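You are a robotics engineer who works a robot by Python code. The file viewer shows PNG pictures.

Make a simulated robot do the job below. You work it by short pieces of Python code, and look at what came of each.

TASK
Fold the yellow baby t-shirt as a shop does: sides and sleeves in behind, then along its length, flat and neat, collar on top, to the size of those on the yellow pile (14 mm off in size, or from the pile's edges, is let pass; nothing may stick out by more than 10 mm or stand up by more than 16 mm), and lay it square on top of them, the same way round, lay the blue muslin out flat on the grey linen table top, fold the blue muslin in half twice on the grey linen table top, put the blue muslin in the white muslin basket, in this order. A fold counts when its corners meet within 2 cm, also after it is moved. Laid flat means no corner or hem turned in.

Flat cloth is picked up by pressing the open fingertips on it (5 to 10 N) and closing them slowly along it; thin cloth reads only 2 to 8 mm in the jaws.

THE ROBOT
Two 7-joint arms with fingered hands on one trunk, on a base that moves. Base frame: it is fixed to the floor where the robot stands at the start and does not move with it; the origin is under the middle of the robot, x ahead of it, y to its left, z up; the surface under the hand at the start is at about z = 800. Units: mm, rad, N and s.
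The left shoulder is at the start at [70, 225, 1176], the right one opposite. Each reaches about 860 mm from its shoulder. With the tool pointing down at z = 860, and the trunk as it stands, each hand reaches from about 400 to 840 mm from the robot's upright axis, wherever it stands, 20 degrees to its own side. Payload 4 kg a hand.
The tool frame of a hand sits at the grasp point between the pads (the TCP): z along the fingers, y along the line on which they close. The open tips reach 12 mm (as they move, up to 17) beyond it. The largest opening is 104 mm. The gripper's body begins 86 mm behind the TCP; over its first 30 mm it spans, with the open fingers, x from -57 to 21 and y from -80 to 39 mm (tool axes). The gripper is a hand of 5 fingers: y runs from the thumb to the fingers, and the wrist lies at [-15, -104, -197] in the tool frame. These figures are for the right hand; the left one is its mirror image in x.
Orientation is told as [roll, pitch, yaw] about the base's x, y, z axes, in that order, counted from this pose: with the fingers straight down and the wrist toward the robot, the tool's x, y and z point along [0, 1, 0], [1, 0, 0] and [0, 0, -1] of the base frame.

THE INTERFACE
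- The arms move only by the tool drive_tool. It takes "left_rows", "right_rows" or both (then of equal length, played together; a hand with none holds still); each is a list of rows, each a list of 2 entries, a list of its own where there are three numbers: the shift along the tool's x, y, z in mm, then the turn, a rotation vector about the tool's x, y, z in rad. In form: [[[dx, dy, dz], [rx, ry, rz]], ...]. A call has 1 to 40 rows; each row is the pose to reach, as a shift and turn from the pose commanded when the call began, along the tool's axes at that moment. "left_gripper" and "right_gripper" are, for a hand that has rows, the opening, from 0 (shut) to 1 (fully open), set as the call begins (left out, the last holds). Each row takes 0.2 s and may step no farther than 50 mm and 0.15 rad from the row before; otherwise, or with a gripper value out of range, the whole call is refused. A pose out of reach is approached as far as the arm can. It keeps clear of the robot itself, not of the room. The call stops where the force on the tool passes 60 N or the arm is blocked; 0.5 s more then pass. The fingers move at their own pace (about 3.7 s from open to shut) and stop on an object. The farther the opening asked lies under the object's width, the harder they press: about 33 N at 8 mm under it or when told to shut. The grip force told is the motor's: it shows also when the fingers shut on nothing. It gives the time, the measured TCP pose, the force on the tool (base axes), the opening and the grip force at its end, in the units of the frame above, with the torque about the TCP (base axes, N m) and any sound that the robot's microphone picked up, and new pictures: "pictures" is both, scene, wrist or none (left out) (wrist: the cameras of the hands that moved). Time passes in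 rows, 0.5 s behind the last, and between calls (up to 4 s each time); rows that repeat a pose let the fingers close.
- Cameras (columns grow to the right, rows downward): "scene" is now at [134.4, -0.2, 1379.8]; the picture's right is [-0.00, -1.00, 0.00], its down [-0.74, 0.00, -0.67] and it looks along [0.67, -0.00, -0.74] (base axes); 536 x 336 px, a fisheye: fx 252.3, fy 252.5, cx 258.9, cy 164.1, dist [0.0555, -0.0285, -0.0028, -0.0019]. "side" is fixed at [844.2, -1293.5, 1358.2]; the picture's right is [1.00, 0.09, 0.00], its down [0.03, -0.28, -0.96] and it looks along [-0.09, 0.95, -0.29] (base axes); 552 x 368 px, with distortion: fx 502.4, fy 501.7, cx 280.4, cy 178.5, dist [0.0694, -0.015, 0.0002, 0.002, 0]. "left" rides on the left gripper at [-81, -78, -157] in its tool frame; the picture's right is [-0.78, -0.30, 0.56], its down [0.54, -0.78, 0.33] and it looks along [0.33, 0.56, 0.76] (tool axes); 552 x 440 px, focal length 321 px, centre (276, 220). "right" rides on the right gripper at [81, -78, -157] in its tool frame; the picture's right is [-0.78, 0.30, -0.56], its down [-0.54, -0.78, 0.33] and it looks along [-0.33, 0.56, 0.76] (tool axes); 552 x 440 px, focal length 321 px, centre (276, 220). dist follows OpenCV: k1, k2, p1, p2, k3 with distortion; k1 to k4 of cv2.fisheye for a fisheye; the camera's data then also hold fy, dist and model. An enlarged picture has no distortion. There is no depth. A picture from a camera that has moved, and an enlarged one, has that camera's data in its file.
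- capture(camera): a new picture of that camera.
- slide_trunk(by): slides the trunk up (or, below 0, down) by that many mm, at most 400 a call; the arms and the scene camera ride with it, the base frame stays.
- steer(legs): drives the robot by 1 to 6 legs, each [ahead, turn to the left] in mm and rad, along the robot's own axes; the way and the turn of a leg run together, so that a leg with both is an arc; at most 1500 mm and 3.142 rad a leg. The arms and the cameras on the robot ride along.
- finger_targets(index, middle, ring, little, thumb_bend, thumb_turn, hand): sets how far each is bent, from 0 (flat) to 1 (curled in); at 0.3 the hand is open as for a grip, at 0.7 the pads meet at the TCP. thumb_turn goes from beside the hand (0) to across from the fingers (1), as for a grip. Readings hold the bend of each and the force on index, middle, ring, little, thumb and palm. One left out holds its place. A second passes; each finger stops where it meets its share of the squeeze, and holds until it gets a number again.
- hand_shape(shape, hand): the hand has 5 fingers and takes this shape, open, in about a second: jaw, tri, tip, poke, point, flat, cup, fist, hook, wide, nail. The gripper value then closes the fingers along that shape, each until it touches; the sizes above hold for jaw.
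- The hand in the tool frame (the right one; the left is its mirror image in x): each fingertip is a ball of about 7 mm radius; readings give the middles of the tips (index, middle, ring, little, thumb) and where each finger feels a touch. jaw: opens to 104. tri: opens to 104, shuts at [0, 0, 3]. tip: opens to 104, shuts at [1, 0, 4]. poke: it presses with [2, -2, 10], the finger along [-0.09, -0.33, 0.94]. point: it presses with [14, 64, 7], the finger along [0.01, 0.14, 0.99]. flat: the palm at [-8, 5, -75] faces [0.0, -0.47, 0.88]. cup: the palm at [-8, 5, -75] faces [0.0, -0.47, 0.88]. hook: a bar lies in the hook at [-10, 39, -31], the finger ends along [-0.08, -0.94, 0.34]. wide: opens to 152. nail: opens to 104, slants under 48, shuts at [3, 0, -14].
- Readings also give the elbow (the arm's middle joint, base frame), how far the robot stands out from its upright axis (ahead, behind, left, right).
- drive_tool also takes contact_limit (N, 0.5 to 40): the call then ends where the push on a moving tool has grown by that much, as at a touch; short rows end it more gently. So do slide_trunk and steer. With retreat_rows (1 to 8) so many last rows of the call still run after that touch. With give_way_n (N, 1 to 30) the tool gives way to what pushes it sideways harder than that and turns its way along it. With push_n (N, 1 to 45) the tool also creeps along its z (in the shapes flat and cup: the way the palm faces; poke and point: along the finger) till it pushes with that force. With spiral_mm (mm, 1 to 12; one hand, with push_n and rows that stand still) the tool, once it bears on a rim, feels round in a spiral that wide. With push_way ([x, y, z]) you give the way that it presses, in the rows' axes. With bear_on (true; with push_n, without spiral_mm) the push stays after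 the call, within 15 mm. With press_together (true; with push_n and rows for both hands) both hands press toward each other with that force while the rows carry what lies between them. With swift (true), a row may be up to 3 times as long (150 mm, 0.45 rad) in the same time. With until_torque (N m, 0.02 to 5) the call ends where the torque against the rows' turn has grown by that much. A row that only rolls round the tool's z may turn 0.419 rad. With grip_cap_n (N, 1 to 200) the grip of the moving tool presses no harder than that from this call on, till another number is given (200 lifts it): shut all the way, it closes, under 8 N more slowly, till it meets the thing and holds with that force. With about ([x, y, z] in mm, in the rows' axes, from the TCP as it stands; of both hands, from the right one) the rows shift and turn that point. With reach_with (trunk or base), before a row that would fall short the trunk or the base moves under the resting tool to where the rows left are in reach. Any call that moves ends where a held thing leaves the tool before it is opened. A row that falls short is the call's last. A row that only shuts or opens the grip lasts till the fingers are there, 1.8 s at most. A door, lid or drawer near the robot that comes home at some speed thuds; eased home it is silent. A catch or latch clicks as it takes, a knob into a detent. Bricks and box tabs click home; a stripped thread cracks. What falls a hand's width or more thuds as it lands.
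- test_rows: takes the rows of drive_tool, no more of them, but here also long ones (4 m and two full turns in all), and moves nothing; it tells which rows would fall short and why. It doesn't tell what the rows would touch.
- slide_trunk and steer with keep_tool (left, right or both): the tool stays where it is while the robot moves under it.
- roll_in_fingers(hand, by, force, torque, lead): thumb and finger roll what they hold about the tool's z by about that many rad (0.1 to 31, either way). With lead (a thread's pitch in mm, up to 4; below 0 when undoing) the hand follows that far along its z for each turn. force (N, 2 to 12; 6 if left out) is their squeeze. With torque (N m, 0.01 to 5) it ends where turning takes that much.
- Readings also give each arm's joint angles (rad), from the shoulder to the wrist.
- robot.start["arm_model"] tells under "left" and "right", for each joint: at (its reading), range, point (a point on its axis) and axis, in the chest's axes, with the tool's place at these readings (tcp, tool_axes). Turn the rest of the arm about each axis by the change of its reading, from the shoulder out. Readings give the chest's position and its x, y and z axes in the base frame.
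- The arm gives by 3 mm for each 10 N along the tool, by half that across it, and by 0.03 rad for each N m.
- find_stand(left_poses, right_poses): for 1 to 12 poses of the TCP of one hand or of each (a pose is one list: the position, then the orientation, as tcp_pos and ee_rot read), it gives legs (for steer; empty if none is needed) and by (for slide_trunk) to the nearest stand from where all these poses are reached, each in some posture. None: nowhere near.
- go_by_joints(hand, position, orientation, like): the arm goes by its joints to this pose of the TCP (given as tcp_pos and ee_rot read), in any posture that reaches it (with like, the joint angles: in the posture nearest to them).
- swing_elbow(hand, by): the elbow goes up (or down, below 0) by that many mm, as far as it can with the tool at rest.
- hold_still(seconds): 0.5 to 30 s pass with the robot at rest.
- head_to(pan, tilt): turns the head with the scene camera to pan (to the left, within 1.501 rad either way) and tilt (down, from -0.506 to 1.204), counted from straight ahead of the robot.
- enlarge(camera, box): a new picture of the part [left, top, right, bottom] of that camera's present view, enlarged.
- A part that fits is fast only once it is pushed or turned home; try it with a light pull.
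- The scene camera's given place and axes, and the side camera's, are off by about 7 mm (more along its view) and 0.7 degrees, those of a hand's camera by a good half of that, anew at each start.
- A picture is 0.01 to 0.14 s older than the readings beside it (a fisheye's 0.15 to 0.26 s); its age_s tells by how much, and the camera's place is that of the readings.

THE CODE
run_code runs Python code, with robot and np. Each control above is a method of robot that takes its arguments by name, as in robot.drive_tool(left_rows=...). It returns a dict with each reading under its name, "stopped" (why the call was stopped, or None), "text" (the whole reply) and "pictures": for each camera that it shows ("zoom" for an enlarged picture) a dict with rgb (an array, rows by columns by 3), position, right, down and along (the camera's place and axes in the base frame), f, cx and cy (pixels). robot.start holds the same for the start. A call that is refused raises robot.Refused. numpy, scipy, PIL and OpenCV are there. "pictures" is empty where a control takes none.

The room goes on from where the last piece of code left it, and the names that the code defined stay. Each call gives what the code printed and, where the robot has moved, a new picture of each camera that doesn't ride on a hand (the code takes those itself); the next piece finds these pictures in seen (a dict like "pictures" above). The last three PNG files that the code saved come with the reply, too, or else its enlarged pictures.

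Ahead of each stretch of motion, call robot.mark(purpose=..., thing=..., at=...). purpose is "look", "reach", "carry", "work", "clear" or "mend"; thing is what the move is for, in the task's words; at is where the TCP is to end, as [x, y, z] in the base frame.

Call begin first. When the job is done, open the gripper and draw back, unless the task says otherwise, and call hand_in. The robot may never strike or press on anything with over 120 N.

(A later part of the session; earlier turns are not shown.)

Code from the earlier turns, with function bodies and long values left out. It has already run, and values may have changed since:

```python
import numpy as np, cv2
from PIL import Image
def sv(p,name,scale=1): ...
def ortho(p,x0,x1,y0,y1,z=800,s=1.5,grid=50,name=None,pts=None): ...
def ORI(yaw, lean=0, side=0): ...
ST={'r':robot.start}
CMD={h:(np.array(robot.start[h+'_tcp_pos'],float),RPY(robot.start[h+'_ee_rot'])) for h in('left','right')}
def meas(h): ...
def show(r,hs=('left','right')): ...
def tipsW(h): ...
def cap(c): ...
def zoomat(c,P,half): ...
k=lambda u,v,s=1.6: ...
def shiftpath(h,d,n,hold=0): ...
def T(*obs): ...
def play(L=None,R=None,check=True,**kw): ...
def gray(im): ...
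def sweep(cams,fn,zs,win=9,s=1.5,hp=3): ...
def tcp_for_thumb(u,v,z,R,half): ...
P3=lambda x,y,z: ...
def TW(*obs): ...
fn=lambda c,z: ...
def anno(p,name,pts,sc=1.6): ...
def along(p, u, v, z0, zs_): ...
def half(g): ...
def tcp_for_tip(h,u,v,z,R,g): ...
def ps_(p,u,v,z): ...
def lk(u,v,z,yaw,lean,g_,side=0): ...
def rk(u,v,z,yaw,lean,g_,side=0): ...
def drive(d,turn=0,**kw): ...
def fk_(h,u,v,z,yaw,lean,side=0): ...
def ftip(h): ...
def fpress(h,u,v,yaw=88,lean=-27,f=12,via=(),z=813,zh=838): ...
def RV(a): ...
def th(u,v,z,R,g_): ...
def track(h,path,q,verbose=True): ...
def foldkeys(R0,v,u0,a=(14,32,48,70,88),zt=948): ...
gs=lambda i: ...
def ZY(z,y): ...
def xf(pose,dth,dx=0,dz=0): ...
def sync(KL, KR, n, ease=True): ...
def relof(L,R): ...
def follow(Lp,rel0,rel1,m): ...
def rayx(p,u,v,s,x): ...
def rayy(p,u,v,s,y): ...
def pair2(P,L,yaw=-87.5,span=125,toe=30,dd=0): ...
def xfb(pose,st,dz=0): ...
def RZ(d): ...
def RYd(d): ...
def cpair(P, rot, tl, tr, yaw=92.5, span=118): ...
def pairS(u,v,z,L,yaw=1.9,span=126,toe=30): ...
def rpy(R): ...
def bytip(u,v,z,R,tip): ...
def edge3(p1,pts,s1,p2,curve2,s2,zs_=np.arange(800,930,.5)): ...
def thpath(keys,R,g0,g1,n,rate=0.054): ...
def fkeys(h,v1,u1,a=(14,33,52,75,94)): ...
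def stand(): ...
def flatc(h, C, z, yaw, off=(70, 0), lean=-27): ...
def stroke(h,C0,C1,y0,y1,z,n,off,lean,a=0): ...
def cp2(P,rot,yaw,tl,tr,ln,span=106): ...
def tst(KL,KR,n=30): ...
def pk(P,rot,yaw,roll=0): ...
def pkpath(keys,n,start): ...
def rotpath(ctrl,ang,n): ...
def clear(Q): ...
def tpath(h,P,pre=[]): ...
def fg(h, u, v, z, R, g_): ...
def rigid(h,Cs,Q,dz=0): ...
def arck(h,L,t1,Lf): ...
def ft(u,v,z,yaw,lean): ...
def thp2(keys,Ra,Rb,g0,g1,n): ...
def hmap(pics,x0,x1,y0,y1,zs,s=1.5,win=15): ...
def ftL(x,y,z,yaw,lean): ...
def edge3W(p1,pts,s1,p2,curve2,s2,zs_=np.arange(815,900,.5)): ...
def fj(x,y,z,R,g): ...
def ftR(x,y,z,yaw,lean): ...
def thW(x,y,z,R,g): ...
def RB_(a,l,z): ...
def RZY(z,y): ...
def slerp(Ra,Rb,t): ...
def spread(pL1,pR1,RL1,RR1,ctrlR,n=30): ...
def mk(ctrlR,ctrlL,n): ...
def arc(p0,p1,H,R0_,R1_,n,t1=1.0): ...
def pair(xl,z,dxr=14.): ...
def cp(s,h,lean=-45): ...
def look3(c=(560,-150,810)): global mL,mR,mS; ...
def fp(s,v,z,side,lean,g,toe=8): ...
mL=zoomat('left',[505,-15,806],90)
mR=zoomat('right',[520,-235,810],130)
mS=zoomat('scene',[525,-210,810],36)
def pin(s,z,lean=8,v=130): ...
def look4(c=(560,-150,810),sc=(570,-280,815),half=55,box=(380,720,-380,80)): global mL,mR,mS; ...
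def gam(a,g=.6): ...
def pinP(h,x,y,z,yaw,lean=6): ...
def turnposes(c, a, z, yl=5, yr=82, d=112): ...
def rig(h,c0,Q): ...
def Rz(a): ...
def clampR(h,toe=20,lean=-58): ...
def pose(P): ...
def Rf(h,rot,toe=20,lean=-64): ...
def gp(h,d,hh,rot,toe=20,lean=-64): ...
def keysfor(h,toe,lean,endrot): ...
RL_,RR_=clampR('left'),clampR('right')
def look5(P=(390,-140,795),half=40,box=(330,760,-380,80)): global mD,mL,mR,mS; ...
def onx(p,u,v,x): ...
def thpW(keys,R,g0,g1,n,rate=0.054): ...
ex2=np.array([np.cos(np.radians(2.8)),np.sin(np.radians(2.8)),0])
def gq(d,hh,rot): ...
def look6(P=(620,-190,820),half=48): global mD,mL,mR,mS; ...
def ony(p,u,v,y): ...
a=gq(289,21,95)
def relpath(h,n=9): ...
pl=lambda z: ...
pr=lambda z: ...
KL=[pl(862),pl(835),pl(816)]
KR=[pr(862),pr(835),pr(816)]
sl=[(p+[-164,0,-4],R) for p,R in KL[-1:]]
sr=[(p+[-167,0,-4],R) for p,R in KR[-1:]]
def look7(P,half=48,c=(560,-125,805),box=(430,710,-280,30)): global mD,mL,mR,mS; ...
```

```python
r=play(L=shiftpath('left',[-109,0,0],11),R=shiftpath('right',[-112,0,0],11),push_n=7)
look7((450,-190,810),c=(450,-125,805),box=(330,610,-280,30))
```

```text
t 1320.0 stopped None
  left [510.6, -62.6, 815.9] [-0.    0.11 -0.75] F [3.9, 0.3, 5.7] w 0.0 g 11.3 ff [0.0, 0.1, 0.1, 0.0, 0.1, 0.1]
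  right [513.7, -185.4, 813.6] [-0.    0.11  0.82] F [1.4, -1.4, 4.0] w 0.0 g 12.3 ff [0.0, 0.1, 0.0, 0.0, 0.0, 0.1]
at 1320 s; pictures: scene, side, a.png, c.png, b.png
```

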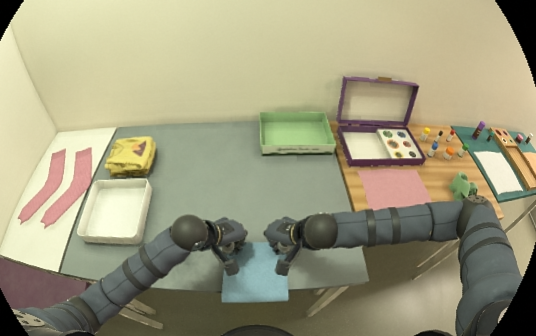

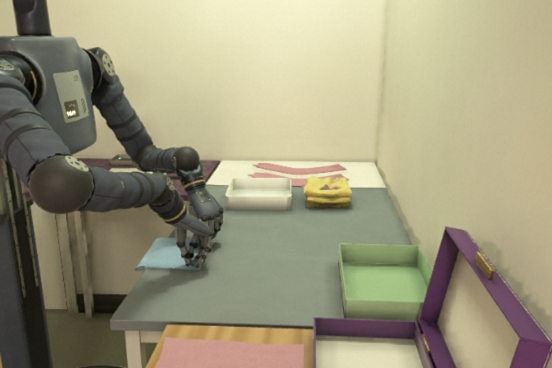

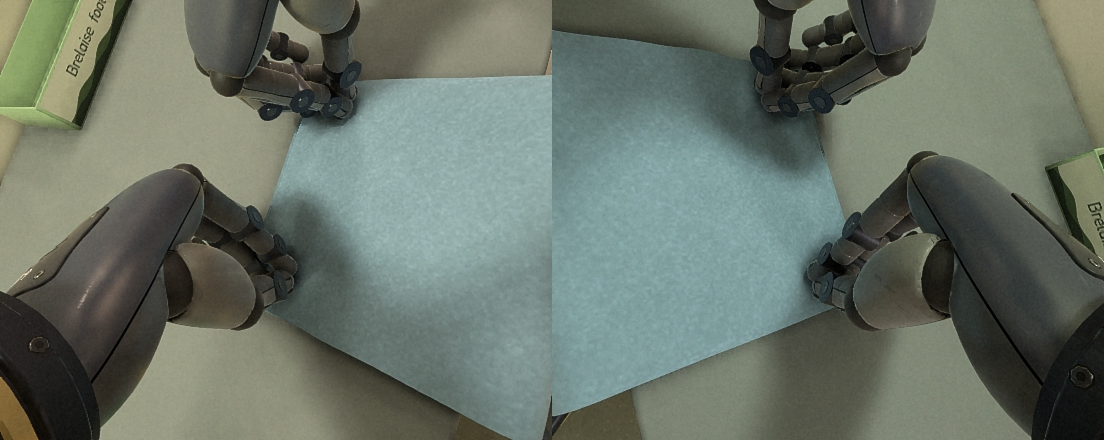

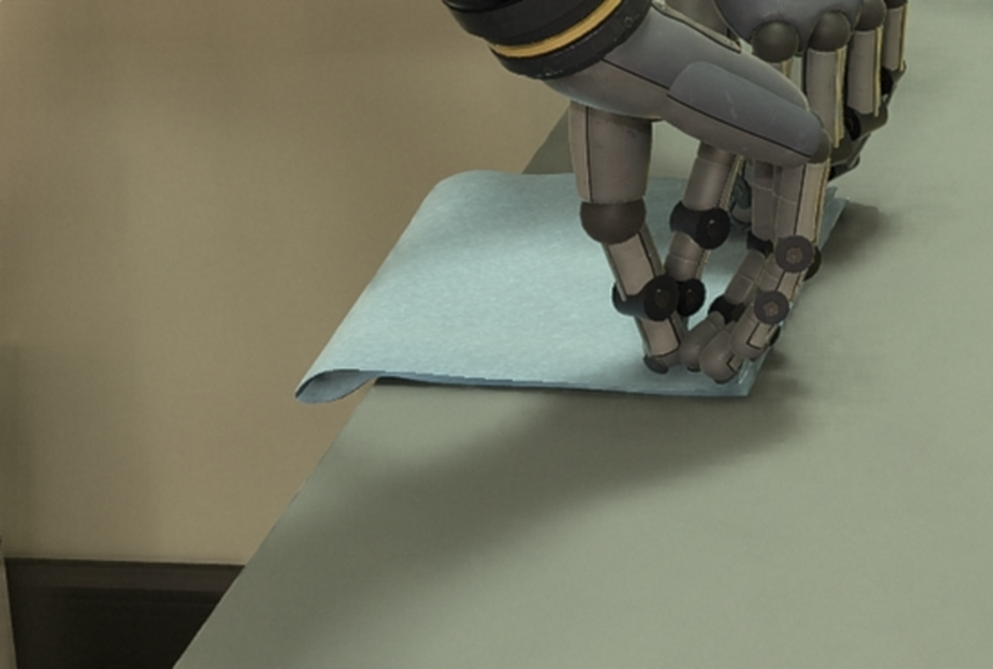

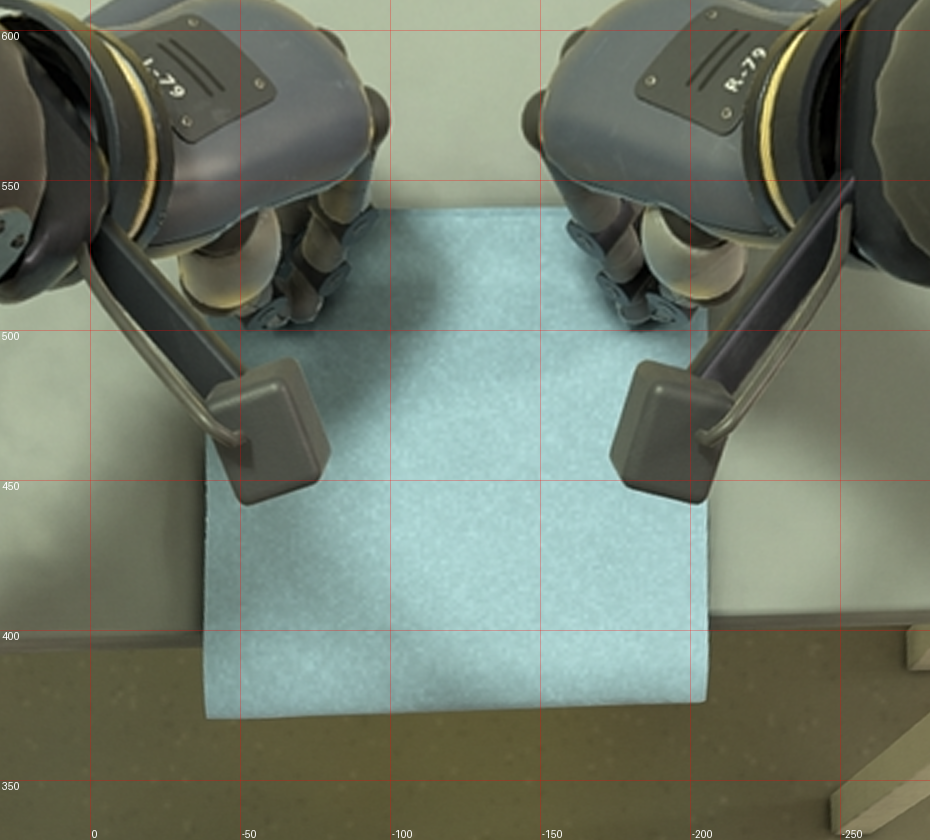

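```python
zb=zoomat('scene',[640,340,830],62); ortho(zb,470,960,170,500,850,2.2,50,'b.png')
zs=zoomat('side',[640,340,830],48); sv(zs,'c.png',1.8); sv(zb,'a.png',1.5)
```

```text
at 1320 s; pictures: b.png, c.png, a.png
```

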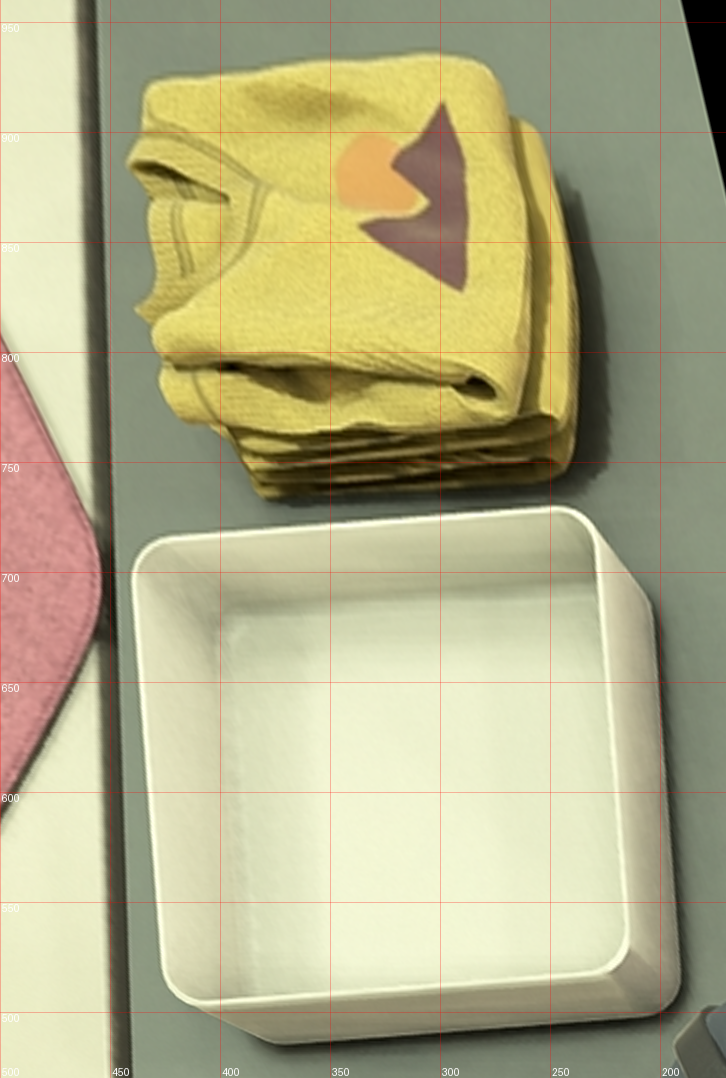

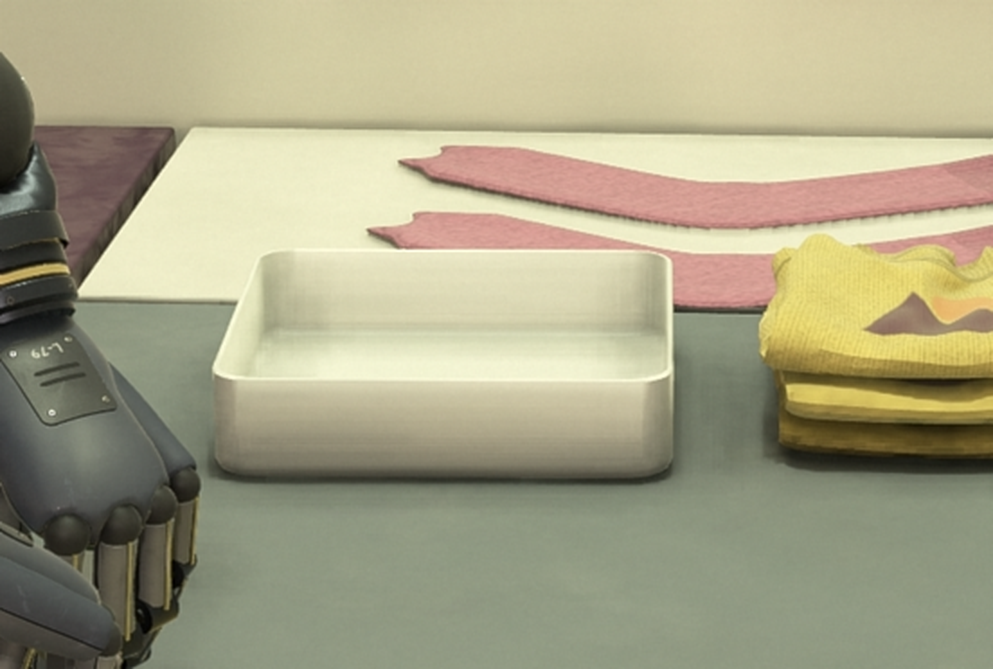

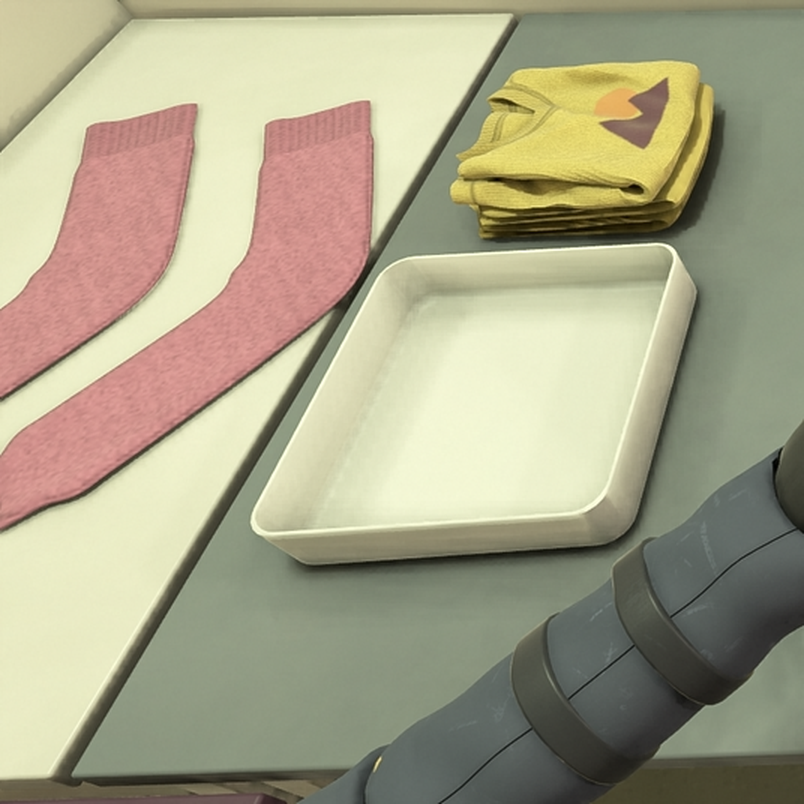

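```python
Bc=np.array([620.,327,0]); e1=np.array([np.cos(np.radians(4.4)),np.sin(np.radians(4.4)),0]); e2=np.array([-e1[1],e1[0],0])
SP=59
def bk(s,z,rot,dv=0):
    out=[]
    for h,sg in(('left',1),('right',-1)):
        R=Rz(2.2)@Rf(h,rot); out.append((Bc+e1*s+e2*(sg*SP+dv)+[0,0,z]-3*R[:,2],R))
    return out
tipsT={'right':np.array([[6,7,4],[-11,7,4],[-27,0,0],[-42,2,-12],[0,-8,3.]])}; tipsT['left']=tipsT['right']*[-1,1,1]
for rot in (40,48,56):
    p,R=bk(-38,855,rot)[1]; W=p+tipsT['right']@R.T-Bc; print(rot,np.c_[W@e1,W@e2,W[:,2]].round(0).tolist())
base=np.array([111,-127.7,0])
def unturn(K,th): return [(base+Rz(-th)@(p-base),Rz(-th)@R) for p,R in K]
G0={'left':np.array([393.,-64,810]),'right':np.array([397.5,-182,810])}
ex2=np.array([np.cos(np.radians(2.2)),np.sin(np.radians(2.2)),0])
pre={h:[(CMD[h][0]+[0,0,35],CMD[h][1]),thW(G0[h][0]-25,G0[h][1],850,clampR(h),.55),thW(G0[h][0]-45,G0[h][1],775,clampR(h),.55),gp(h,0,0,0),gp(h,30,55,30),gp(h,110,135,58),gp(h,135,190,60)] for h in G0}
print([t[:200] for t in tst(pre['left'],pre['right'],40)])
lay=[bk(20,1035,60),bk(85,1020,60),bk(85,950,60),bk(37,927,56),bk(-38,855,46)]
for th_ in (15,25,35,45):
    print(th_,[t[:200] for t in tst(pre['left'][-2:]+unturn([a for a,b in lay],th_),pre['right'][-2:]+unturn([b for a,b in lay],th_),40)])
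```

```text
40 [[-33.0, -52.0, 858.0], [-28.0, -68.0, 855.0], [-32.0, -85.0, 852.0], [-31.0, -103.0, 860.0], [-45.0, -60.0, 852.0]]
48 [[-33.0, -52.0, 858.0], [-29.0, -68.0, 853.0], [-33.0, -85.0, 851.0], [-30.0, -103.0, 859.0], [-46.0, -60.0, 853.0]]
56 [[-32.0, -52.0, 857.0], [-29.0, -68.0, 852.0], [-33.0, -85.0, 850.0], [-30.0, -103.0, 858.0], [-46.0, -60.0, 854.0]]
['every row is in reach']
15 ["right hand would fall short: row 29, 30, 31, 32, 39, 40 (row 29: the arm would meet the robot's body; short by 17.0 mm and 0.0 rad; the last pose is in reach with the trunk moved by -100.0 mm; with re"]
25 ['every row is in reach']
35 ['left hand would fall short: row 27, 28, 29, 30, 31, 32 (row 27: the arm is stretched; short by 23.0 mm and 0.0 rad; another posture of the arm reaches the last pose; with reach_with the robot looks fo']
45 ['left hand would fall short: row 26, 27, 28, 29, 30, 31, 32, 33, 34, 35 (row 26: the arm is stretched; short by 25.0 mm and 0.017 rad; another posture of the arm reaches the last pose; with reach_with ']
at 1320 s; pictures: scene, side
```

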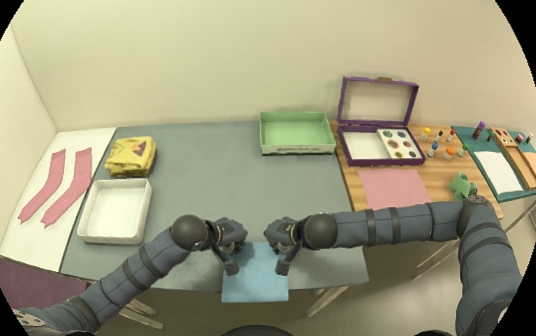

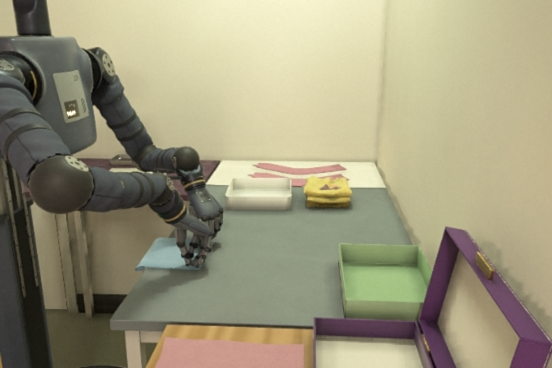

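```python
KL=[(CMD['left'][0]+[-3,0,34],CMD['left'][1]),(np.array([450,-62,880.]),ORI(-28,-30)),thW(356,-62,848,RL_,.5),thW(348,-64,777,RL_,.5)]
KR=[(CMD['right'][0]+[-3,0,36],CMD['right'][1]),(np.array([455,-186,880.]),ORI(32,-30)),thW(361,-185,848,RR_,.5),thW(353,-183,777,RR_,.5)]
print(tst(KL,KR,22))
robot.mark(purpose='reach',thing='blue muslin',at=KL[-1][0].round().tolist())
r=play(**sync(KL,KR,22),lg=.5,rg=.5)
print(tipsW('left').round(0),tipsW('right').round(0)); print(r['left_joint angles'],r['right_joint angles'],r['chest position'])
look5(P=(430,-140,800),half=50,box=(330,620,-330,80))
```

```text
['every row is in reach']
t 1325.0 stopped None
  left [364.8, -68.7, 806.2] [ 0.   -1.02 -0.31] F [-2.0, -0.9, 3.2] w 50.8 g 0.1 ff [0.1, 0.1, 0.0, 0.0, 0.0, 0.0]
  right [367.5, -177.2, 805.9] [ 0.   -1.01  0.38] F [-1.8, 0.4, -0.3] w 51.4 g 0.1 ff [0.0, 0.0, 0.0, 0.0, 0.0, 0.1]
[[382. -81. 832.]
 [388. -65. 832.]
 [390. -48. 833.]
 [386. -30. 843.]
 [351. -64. 776.]] [[ 385. -164.  831.]
 [ 391. -179.  832.]
 [ 395. -196.  834.]
 [ 391. -213.  842.]
 [ 354. -183.  774.]]
[-0.869, 0.019, -0.283, 1.747, -0.197, 0.752, -0.049] [0.089, 0.66, -1.74, 1.759, -1.773, -1.405, 2.073] [112.2, -127.4, 1254.2]
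at 1325 s; pictures: scene, side, a.png, c.png, b.png
```

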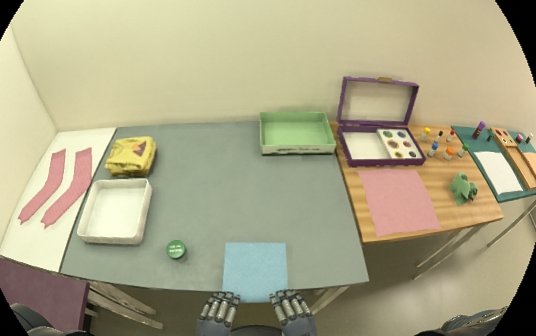

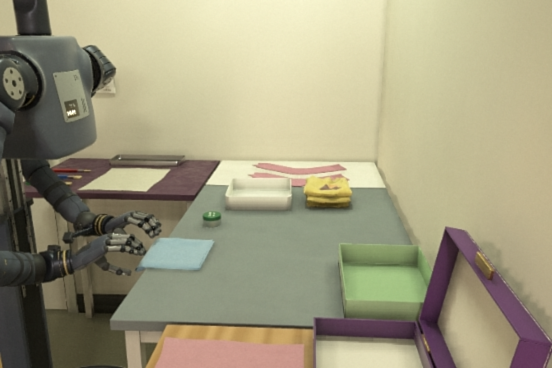

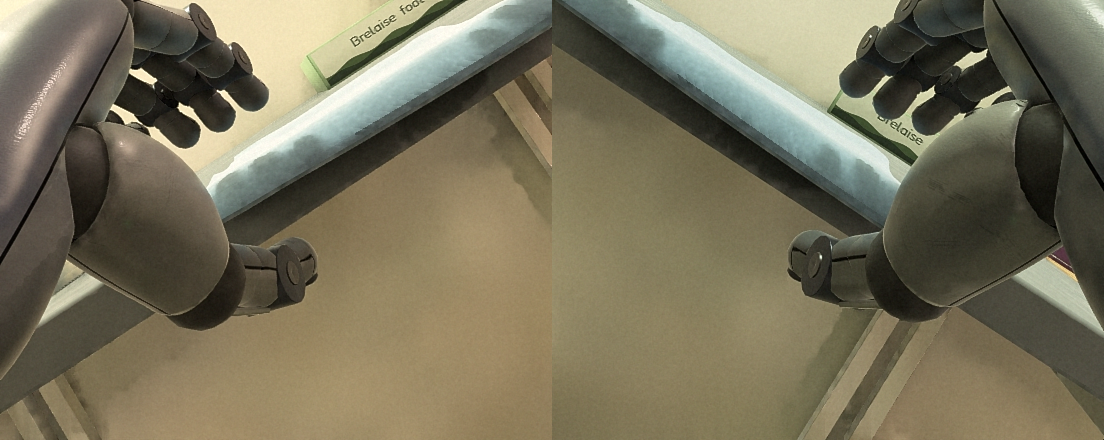

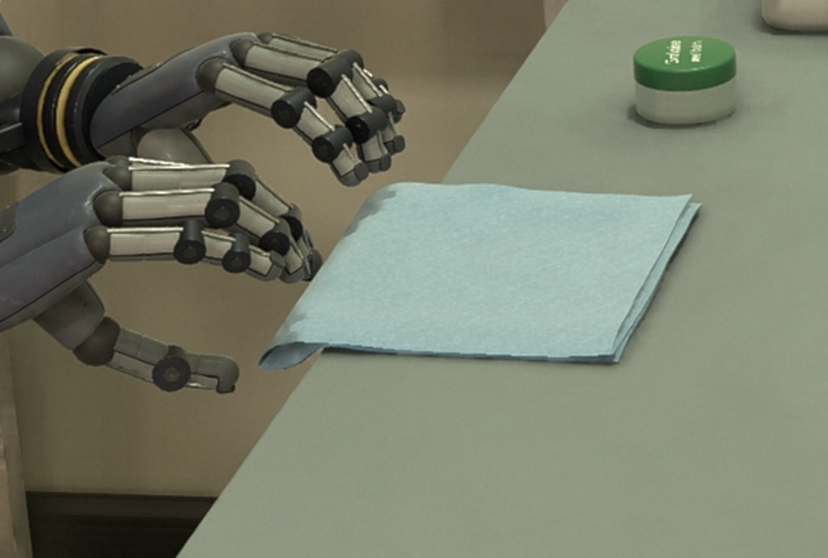

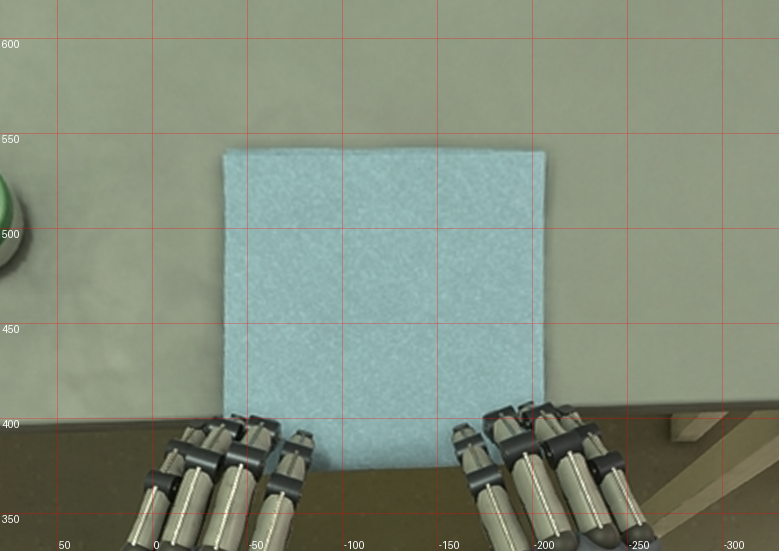

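```python
robot.mark(purpose='reach',thing='blue muslin',at=[394,-66,812])
r=play(L=thpW([(348,-64,777),(374,-64,774),(391,-64,776)],RL_,.5,.5,5),R=thpW([(353,-183,777),(379,-183,774),(395.5,-183,776)],RR_,.5,.5,5),quiet=True)
r=play(L=thpW([(391,-64,776),(391,-64,788),(390.5,-64,798)],RL_,.5,.2,6),R=thpW([(395.5,-183,776),(395.5,-183,788),(395,-183,798)],RR_,.5,.2,6),lg=.2,rg=.2,quiet=True)
mL0=zoomat('left',tipsW('left')[4]+[20,0,10],130); mR0=zoomat('right',tipsW('right')[4]+[20,0,10],130)
r=play(L=thpW([(390.5,-64,798),(390.7,-64,802),(391,-64,804),(391,-64,804.1)],RL_,.2,.02,7),R=thpW([(395,-183,798),(395.2,-183,802),(395.5,-183,804),(395.5,-183,804.1)],RR_,.2,.02,7),lg=0,rg=0,grip_cap_n=12)
print(tipsW('left').round(0),tipsW('right').round(0),r['left_bend'],r['right_bend'])
look5(P=(430,-140,800),half=50,box=(330,620,-330,80))
```

```text
t 1330.0 stopped None
  left [394.6, -64.9, 812.5] [ 0.   -1.02 -0.31] F [-0.1, -2.9, 3.6] w 0.0 g 11.8 ff [0.0, 0.0, 0.0, 0.0, 0.0, 0.0]
  right [397.4, -182.6, 811.8] [ 0.   -1.01  0.38] F [0.6, 0.4, -1.5] w 0.0 g 11.6 ff [0.0, 0.0, 0.0, 0.1, 0.0, 0.1]
[[400. -72. 814.]
 [405. -56. 815.]
 [405. -39. 813.]
 [399. -21. 820.]
 [394. -64. 800.]] [[ 401. -173.  814.]
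 [ 409. -190.  814.]
 [ 409. -208.  811.]
 [ 405. -225.  819.]
 [ 396. -183.  800.]] [0.67, 0.69, 0.71, 0.72, 0.7, 1.0] [0.66, 0.7, 0.71, 0.72, 0.7, 1.0]
at 1330 s; pictures: scene, side, a.png, c.png, b.png
```

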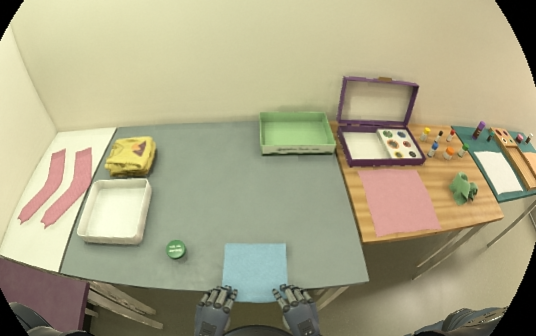

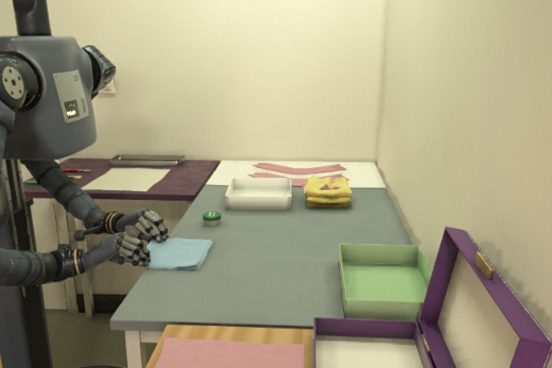

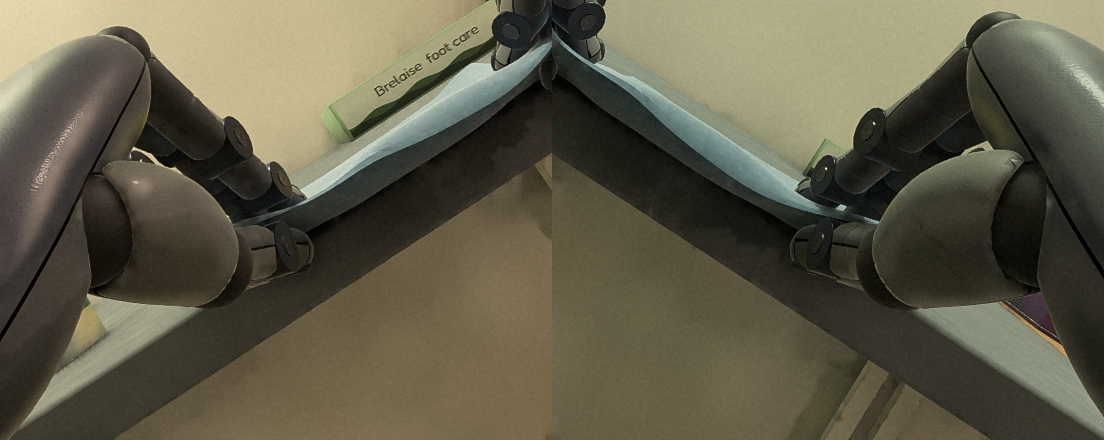

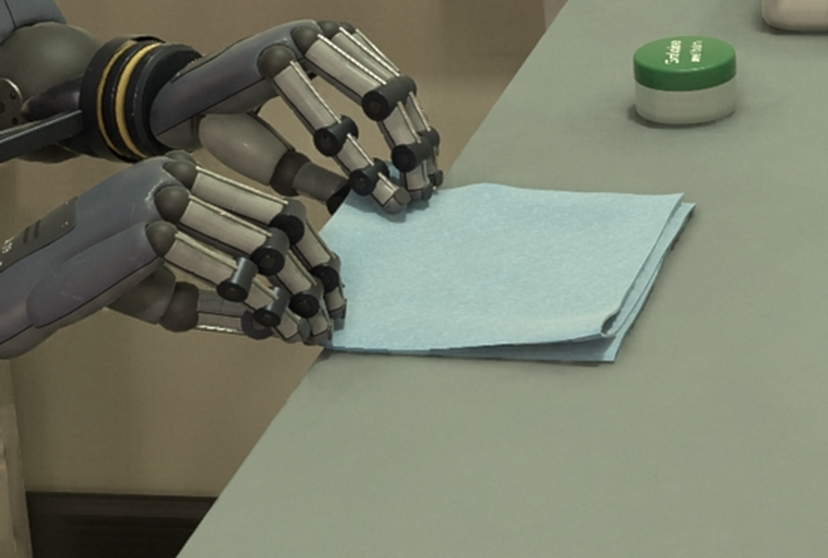

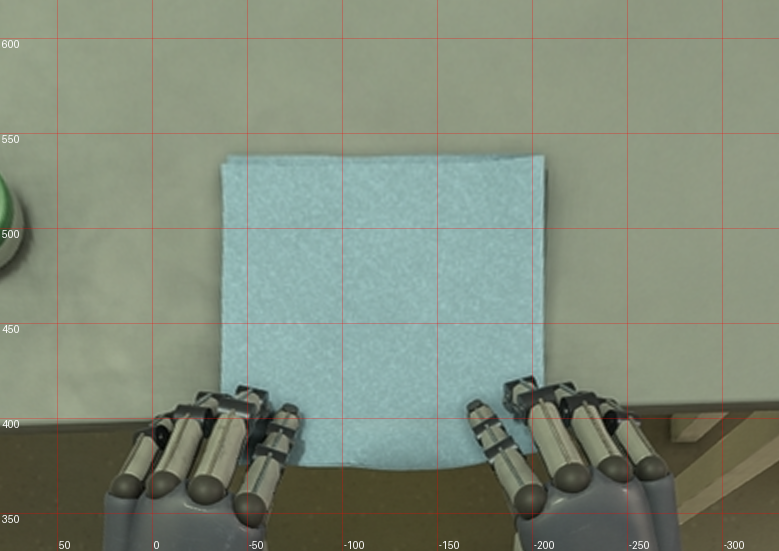

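```python
G0={h:CMD[h][0]+3*CMD[h][1][:,2] for h in('left','right')}; print(G0)
up=[gq(3,25,10),gq(30,58,30),gq(78,104,48),gq(118,150,56),gq(135,200,58)]
lay=[bk(20,1025,56),bk(82,1015,54),bk(82,950,54),bk(37,927,52),bk(-34,862,46)]
for th_ in (22,25,28):
    print(th_,[t[:200] for t in tst([a for a,b in up]+unturn([a for a,b in lay],th_),[b for a,b in up]+unturn([b for a,b in lay],th_),40)])
robot.mark(purpose='carry',thing='blue muslin',at=up[-1][0][0].round().tolist())
r=play(**sync([a for a,b in up],[b for a,b in up],20))
look5(P=(540,-140,920),half=65,box=(330,760,-380,180))
```

```text
{'left': array([396.1163231 , -65.64267164, 810.81241148]), 'right': array([ 400.47521986, -180.96965039,  810.81241148])}
22 ['every row is in reach']
25 ['every row is in reach']
28 ['every row is in reach']
t 1334.5 stopped None
  left [531.4, -60.3, 1008.9] [-0.29 -0.13 -0.11] F [-0.2, -1.1, -0.4] w 0.0 g 11.8 ff [0.0, 0.1, 0.1, 0.0, 0.1, 0.0]
  right [535.4, -177.2, 1006.9] [ 0.3  -0.13  0.19] F [0.3, 0.3, -0.9] w 0.0 g 12.0 ff [0.0, 0.0, 0.1, 0.0, 0.0, 0.0]
at 1337 s; pictures: scene, side, a.png, c.png, b.png
```

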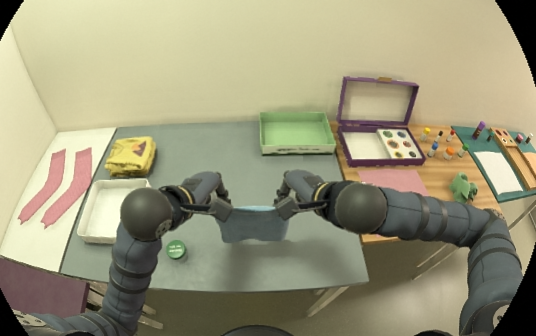

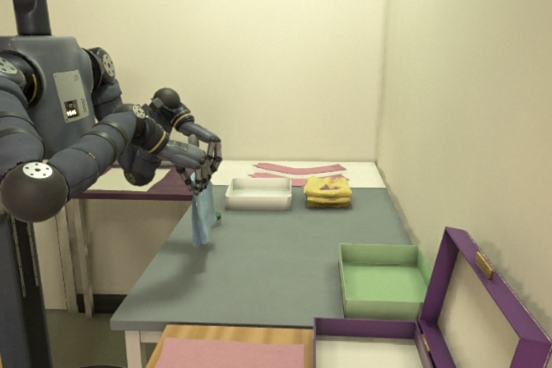

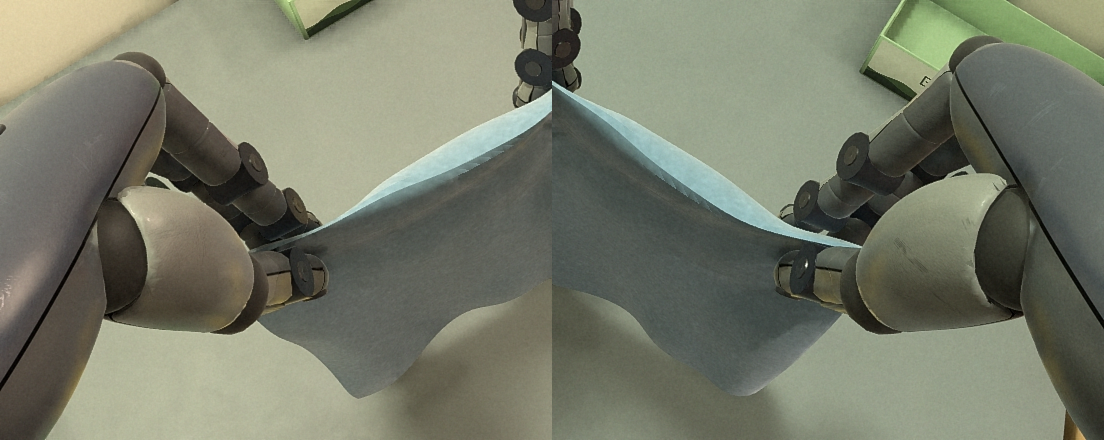

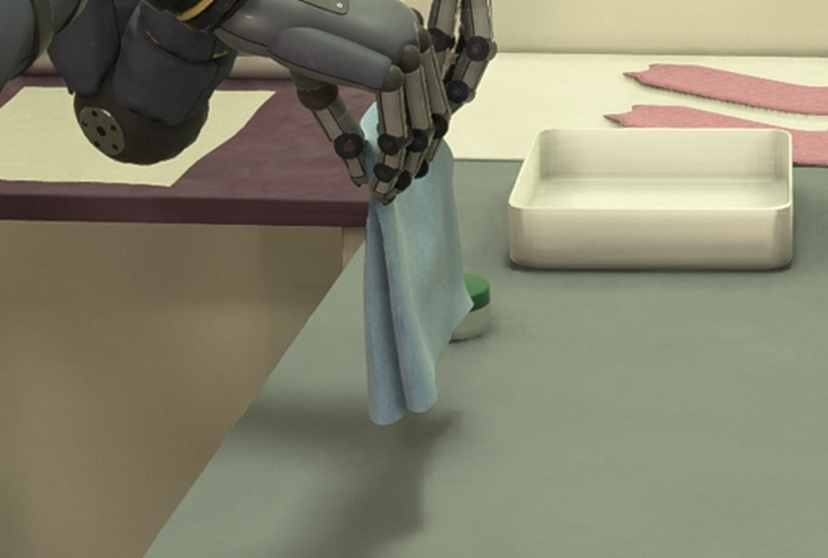

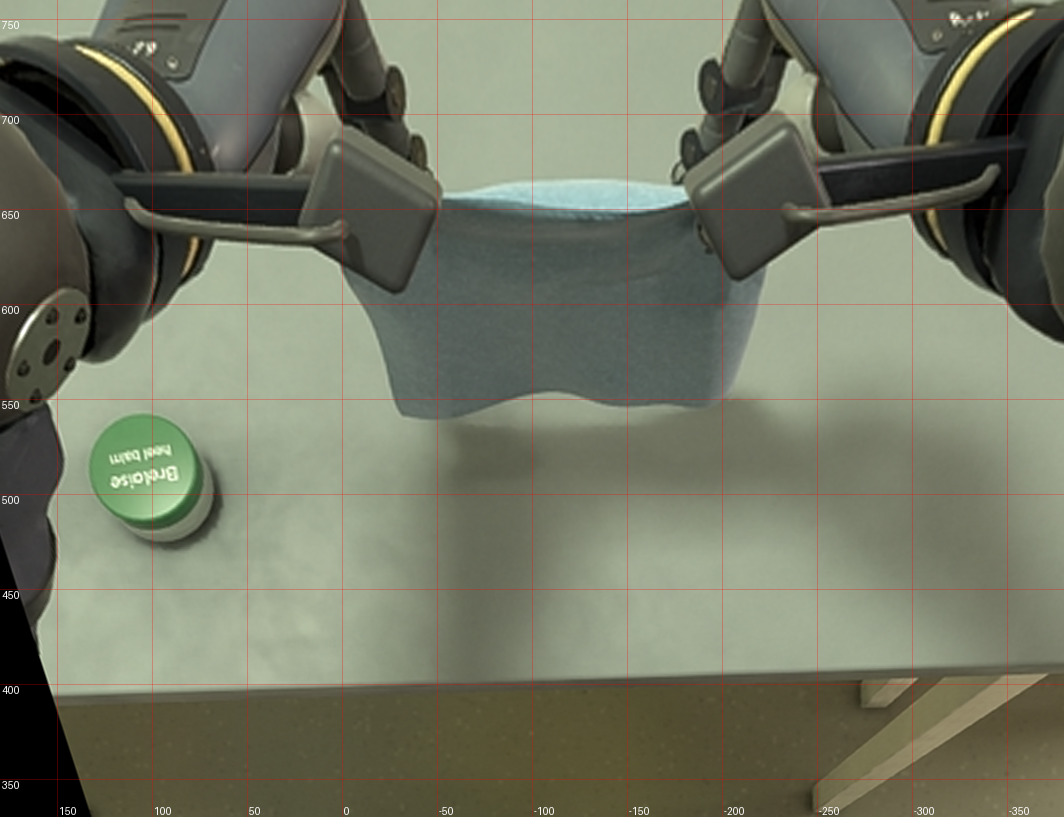

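```python
print('hem R',[ony(mD,*k(u,v,1.5),-200).round(0) for u,v in((385,426),(422,413))])
print(ST['r']['left_elbow'],ST['r']['right_elbow'])
robot.mark(purpose='carry',thing='blue muslin',at=[464,110,1009])
r=robot.steer(legs=[[0,0.436]]); ST['r']=r
for h in('left','right'): CMD[h]=meas(h)
show(r); print(r['robot x, y, heading'])
zb=zoomat('scene',[620,327,830],70); ortho(zb,440,900,120,500,850,2.2,50,'b.png')
```

```text
hem R [array([ 536., -200.,  854.]), array([ 558., -200.,  863.])]
[267.0, 163.0, 942.0] [386.0, -573.0, 1114.0]
t 1339.3 stopped None
  left [463.3, 111.6, 1008.4] [-0.29 -0.13  0.33] F [0.8, -1.3, 0.9] w 0.0 g 12.3 ff [0.1, 0.1, 0.1, 0.1, 0.0, 0.0]
  right [516.4, 7.0, 1007.3] [ 0.3  -0.13  0.63] F [0.4, 0.9, -1.4] w 0.0 g 12.0 ff [0.0, 0.0, 0.0, 0.1, 0.0, 0.1]
[115.4, -123.4, 0.457]
at 1340 s; pictures: scene, side, b.png
```

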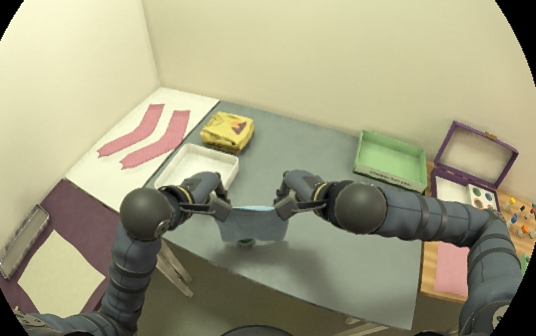

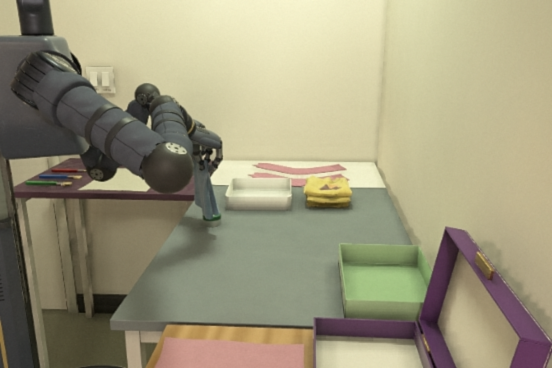

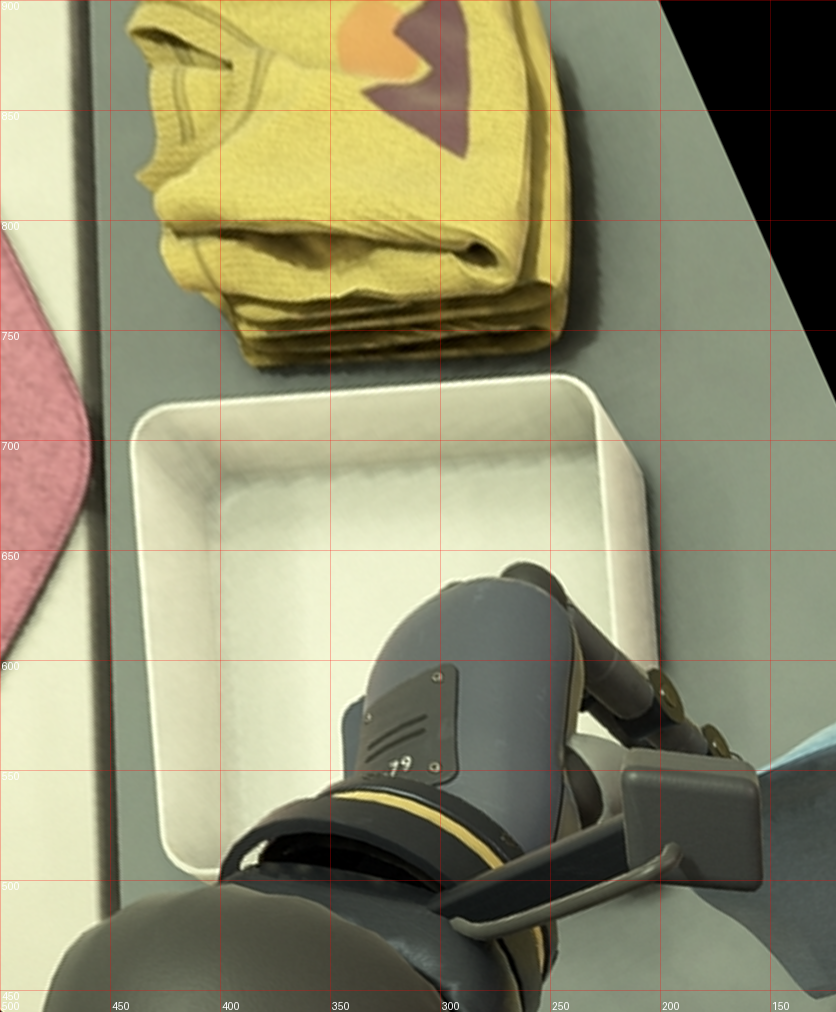

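```python
SP=57.7
mid=[( (CMD['left'][0]*0.7+bk(40,1030,56)[0][0]*0.3)*[1,1,0]+[0,0,1030], slerp(CMD['left'][1],bk(40,1030,56)[0][1],0.3) ), ((CMD['right'][0]*0.7+bk(40,1030,56)[1][0]*0.3)*[1,1,0]+[0,0,1030], slerp(CMD['right'][1],bk(40,1030,56)[1][1],0.3))] if False else None
def pair(c,yaw,z,rot):
    out=[]
    for h,sg in(('left',1),('right',-1)):
        R=Rz(yaw-2.2)@Rf(h,rot); out.append((np.array([c[0],c[1],z])+Rz(yaw)@np.array([0,sg*SP,0])-3*R[:,2],R))
    return out
c0=(CMD['left'][0]+CMD['right'][0])/2; c1=Bc+e1*72
way=[pair(c0+(c1-c0)*f,27.4+(4.4-27.4)*min(1,f*1.15),z,rot) for f,z,rot in((0.2,1026,57),(0.5,1032,56),(0.8,1030,55),(0.97,1018,54),(1,985,54))]
rest=[bk(72,952,54),bk(37,927,52),bk(-34,862,46)]
print([t[:220] for t in tst([a for a,b in way+rest],[b for a,b in way+rest],40)])
robot.mark(purpose='carry',thing='blue muslin',at=way[-1][0][0].round().tolist())
r=play(**sync([a for a,b in way],[b for a,b in way],26))
def look8():
    global mL,mR,mS,mD
    mL=cap('left'); mR=cap('right'); Image.fromarray(np.hstack([mL['rgb'],mR['rgb']])).save('a.png')
    mD=zoomat('side',[640,300,880],52); sv(mD,'c.png',1.8)
    mS=zoomat('scene',[630,327,850],60); sv(mS,'b.png',1.6)
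look8()
```

```text
['every row is in reach']
t 1346.4 stopped None
  left [686.3, 390.8, 988.3] [-0.29 -0.2  -0.08] F [-0.4, 0.6, 1.8] w 0.0 g 12.4 ff [0.0, 0.1, 0.0, 0.0, 0.0, 0.1]
  right [695.8, 274.4, 987.9] [ 0.29 -0.19  0.23] F [0.2, -1.0, -2.2] w 0.0 g 12.4 ff [0.0, 0.1, 0.0, 0.1, 0.0, 0.0]
at 1347 s; pictures: scene, side, a.png, c.png, b.png
```

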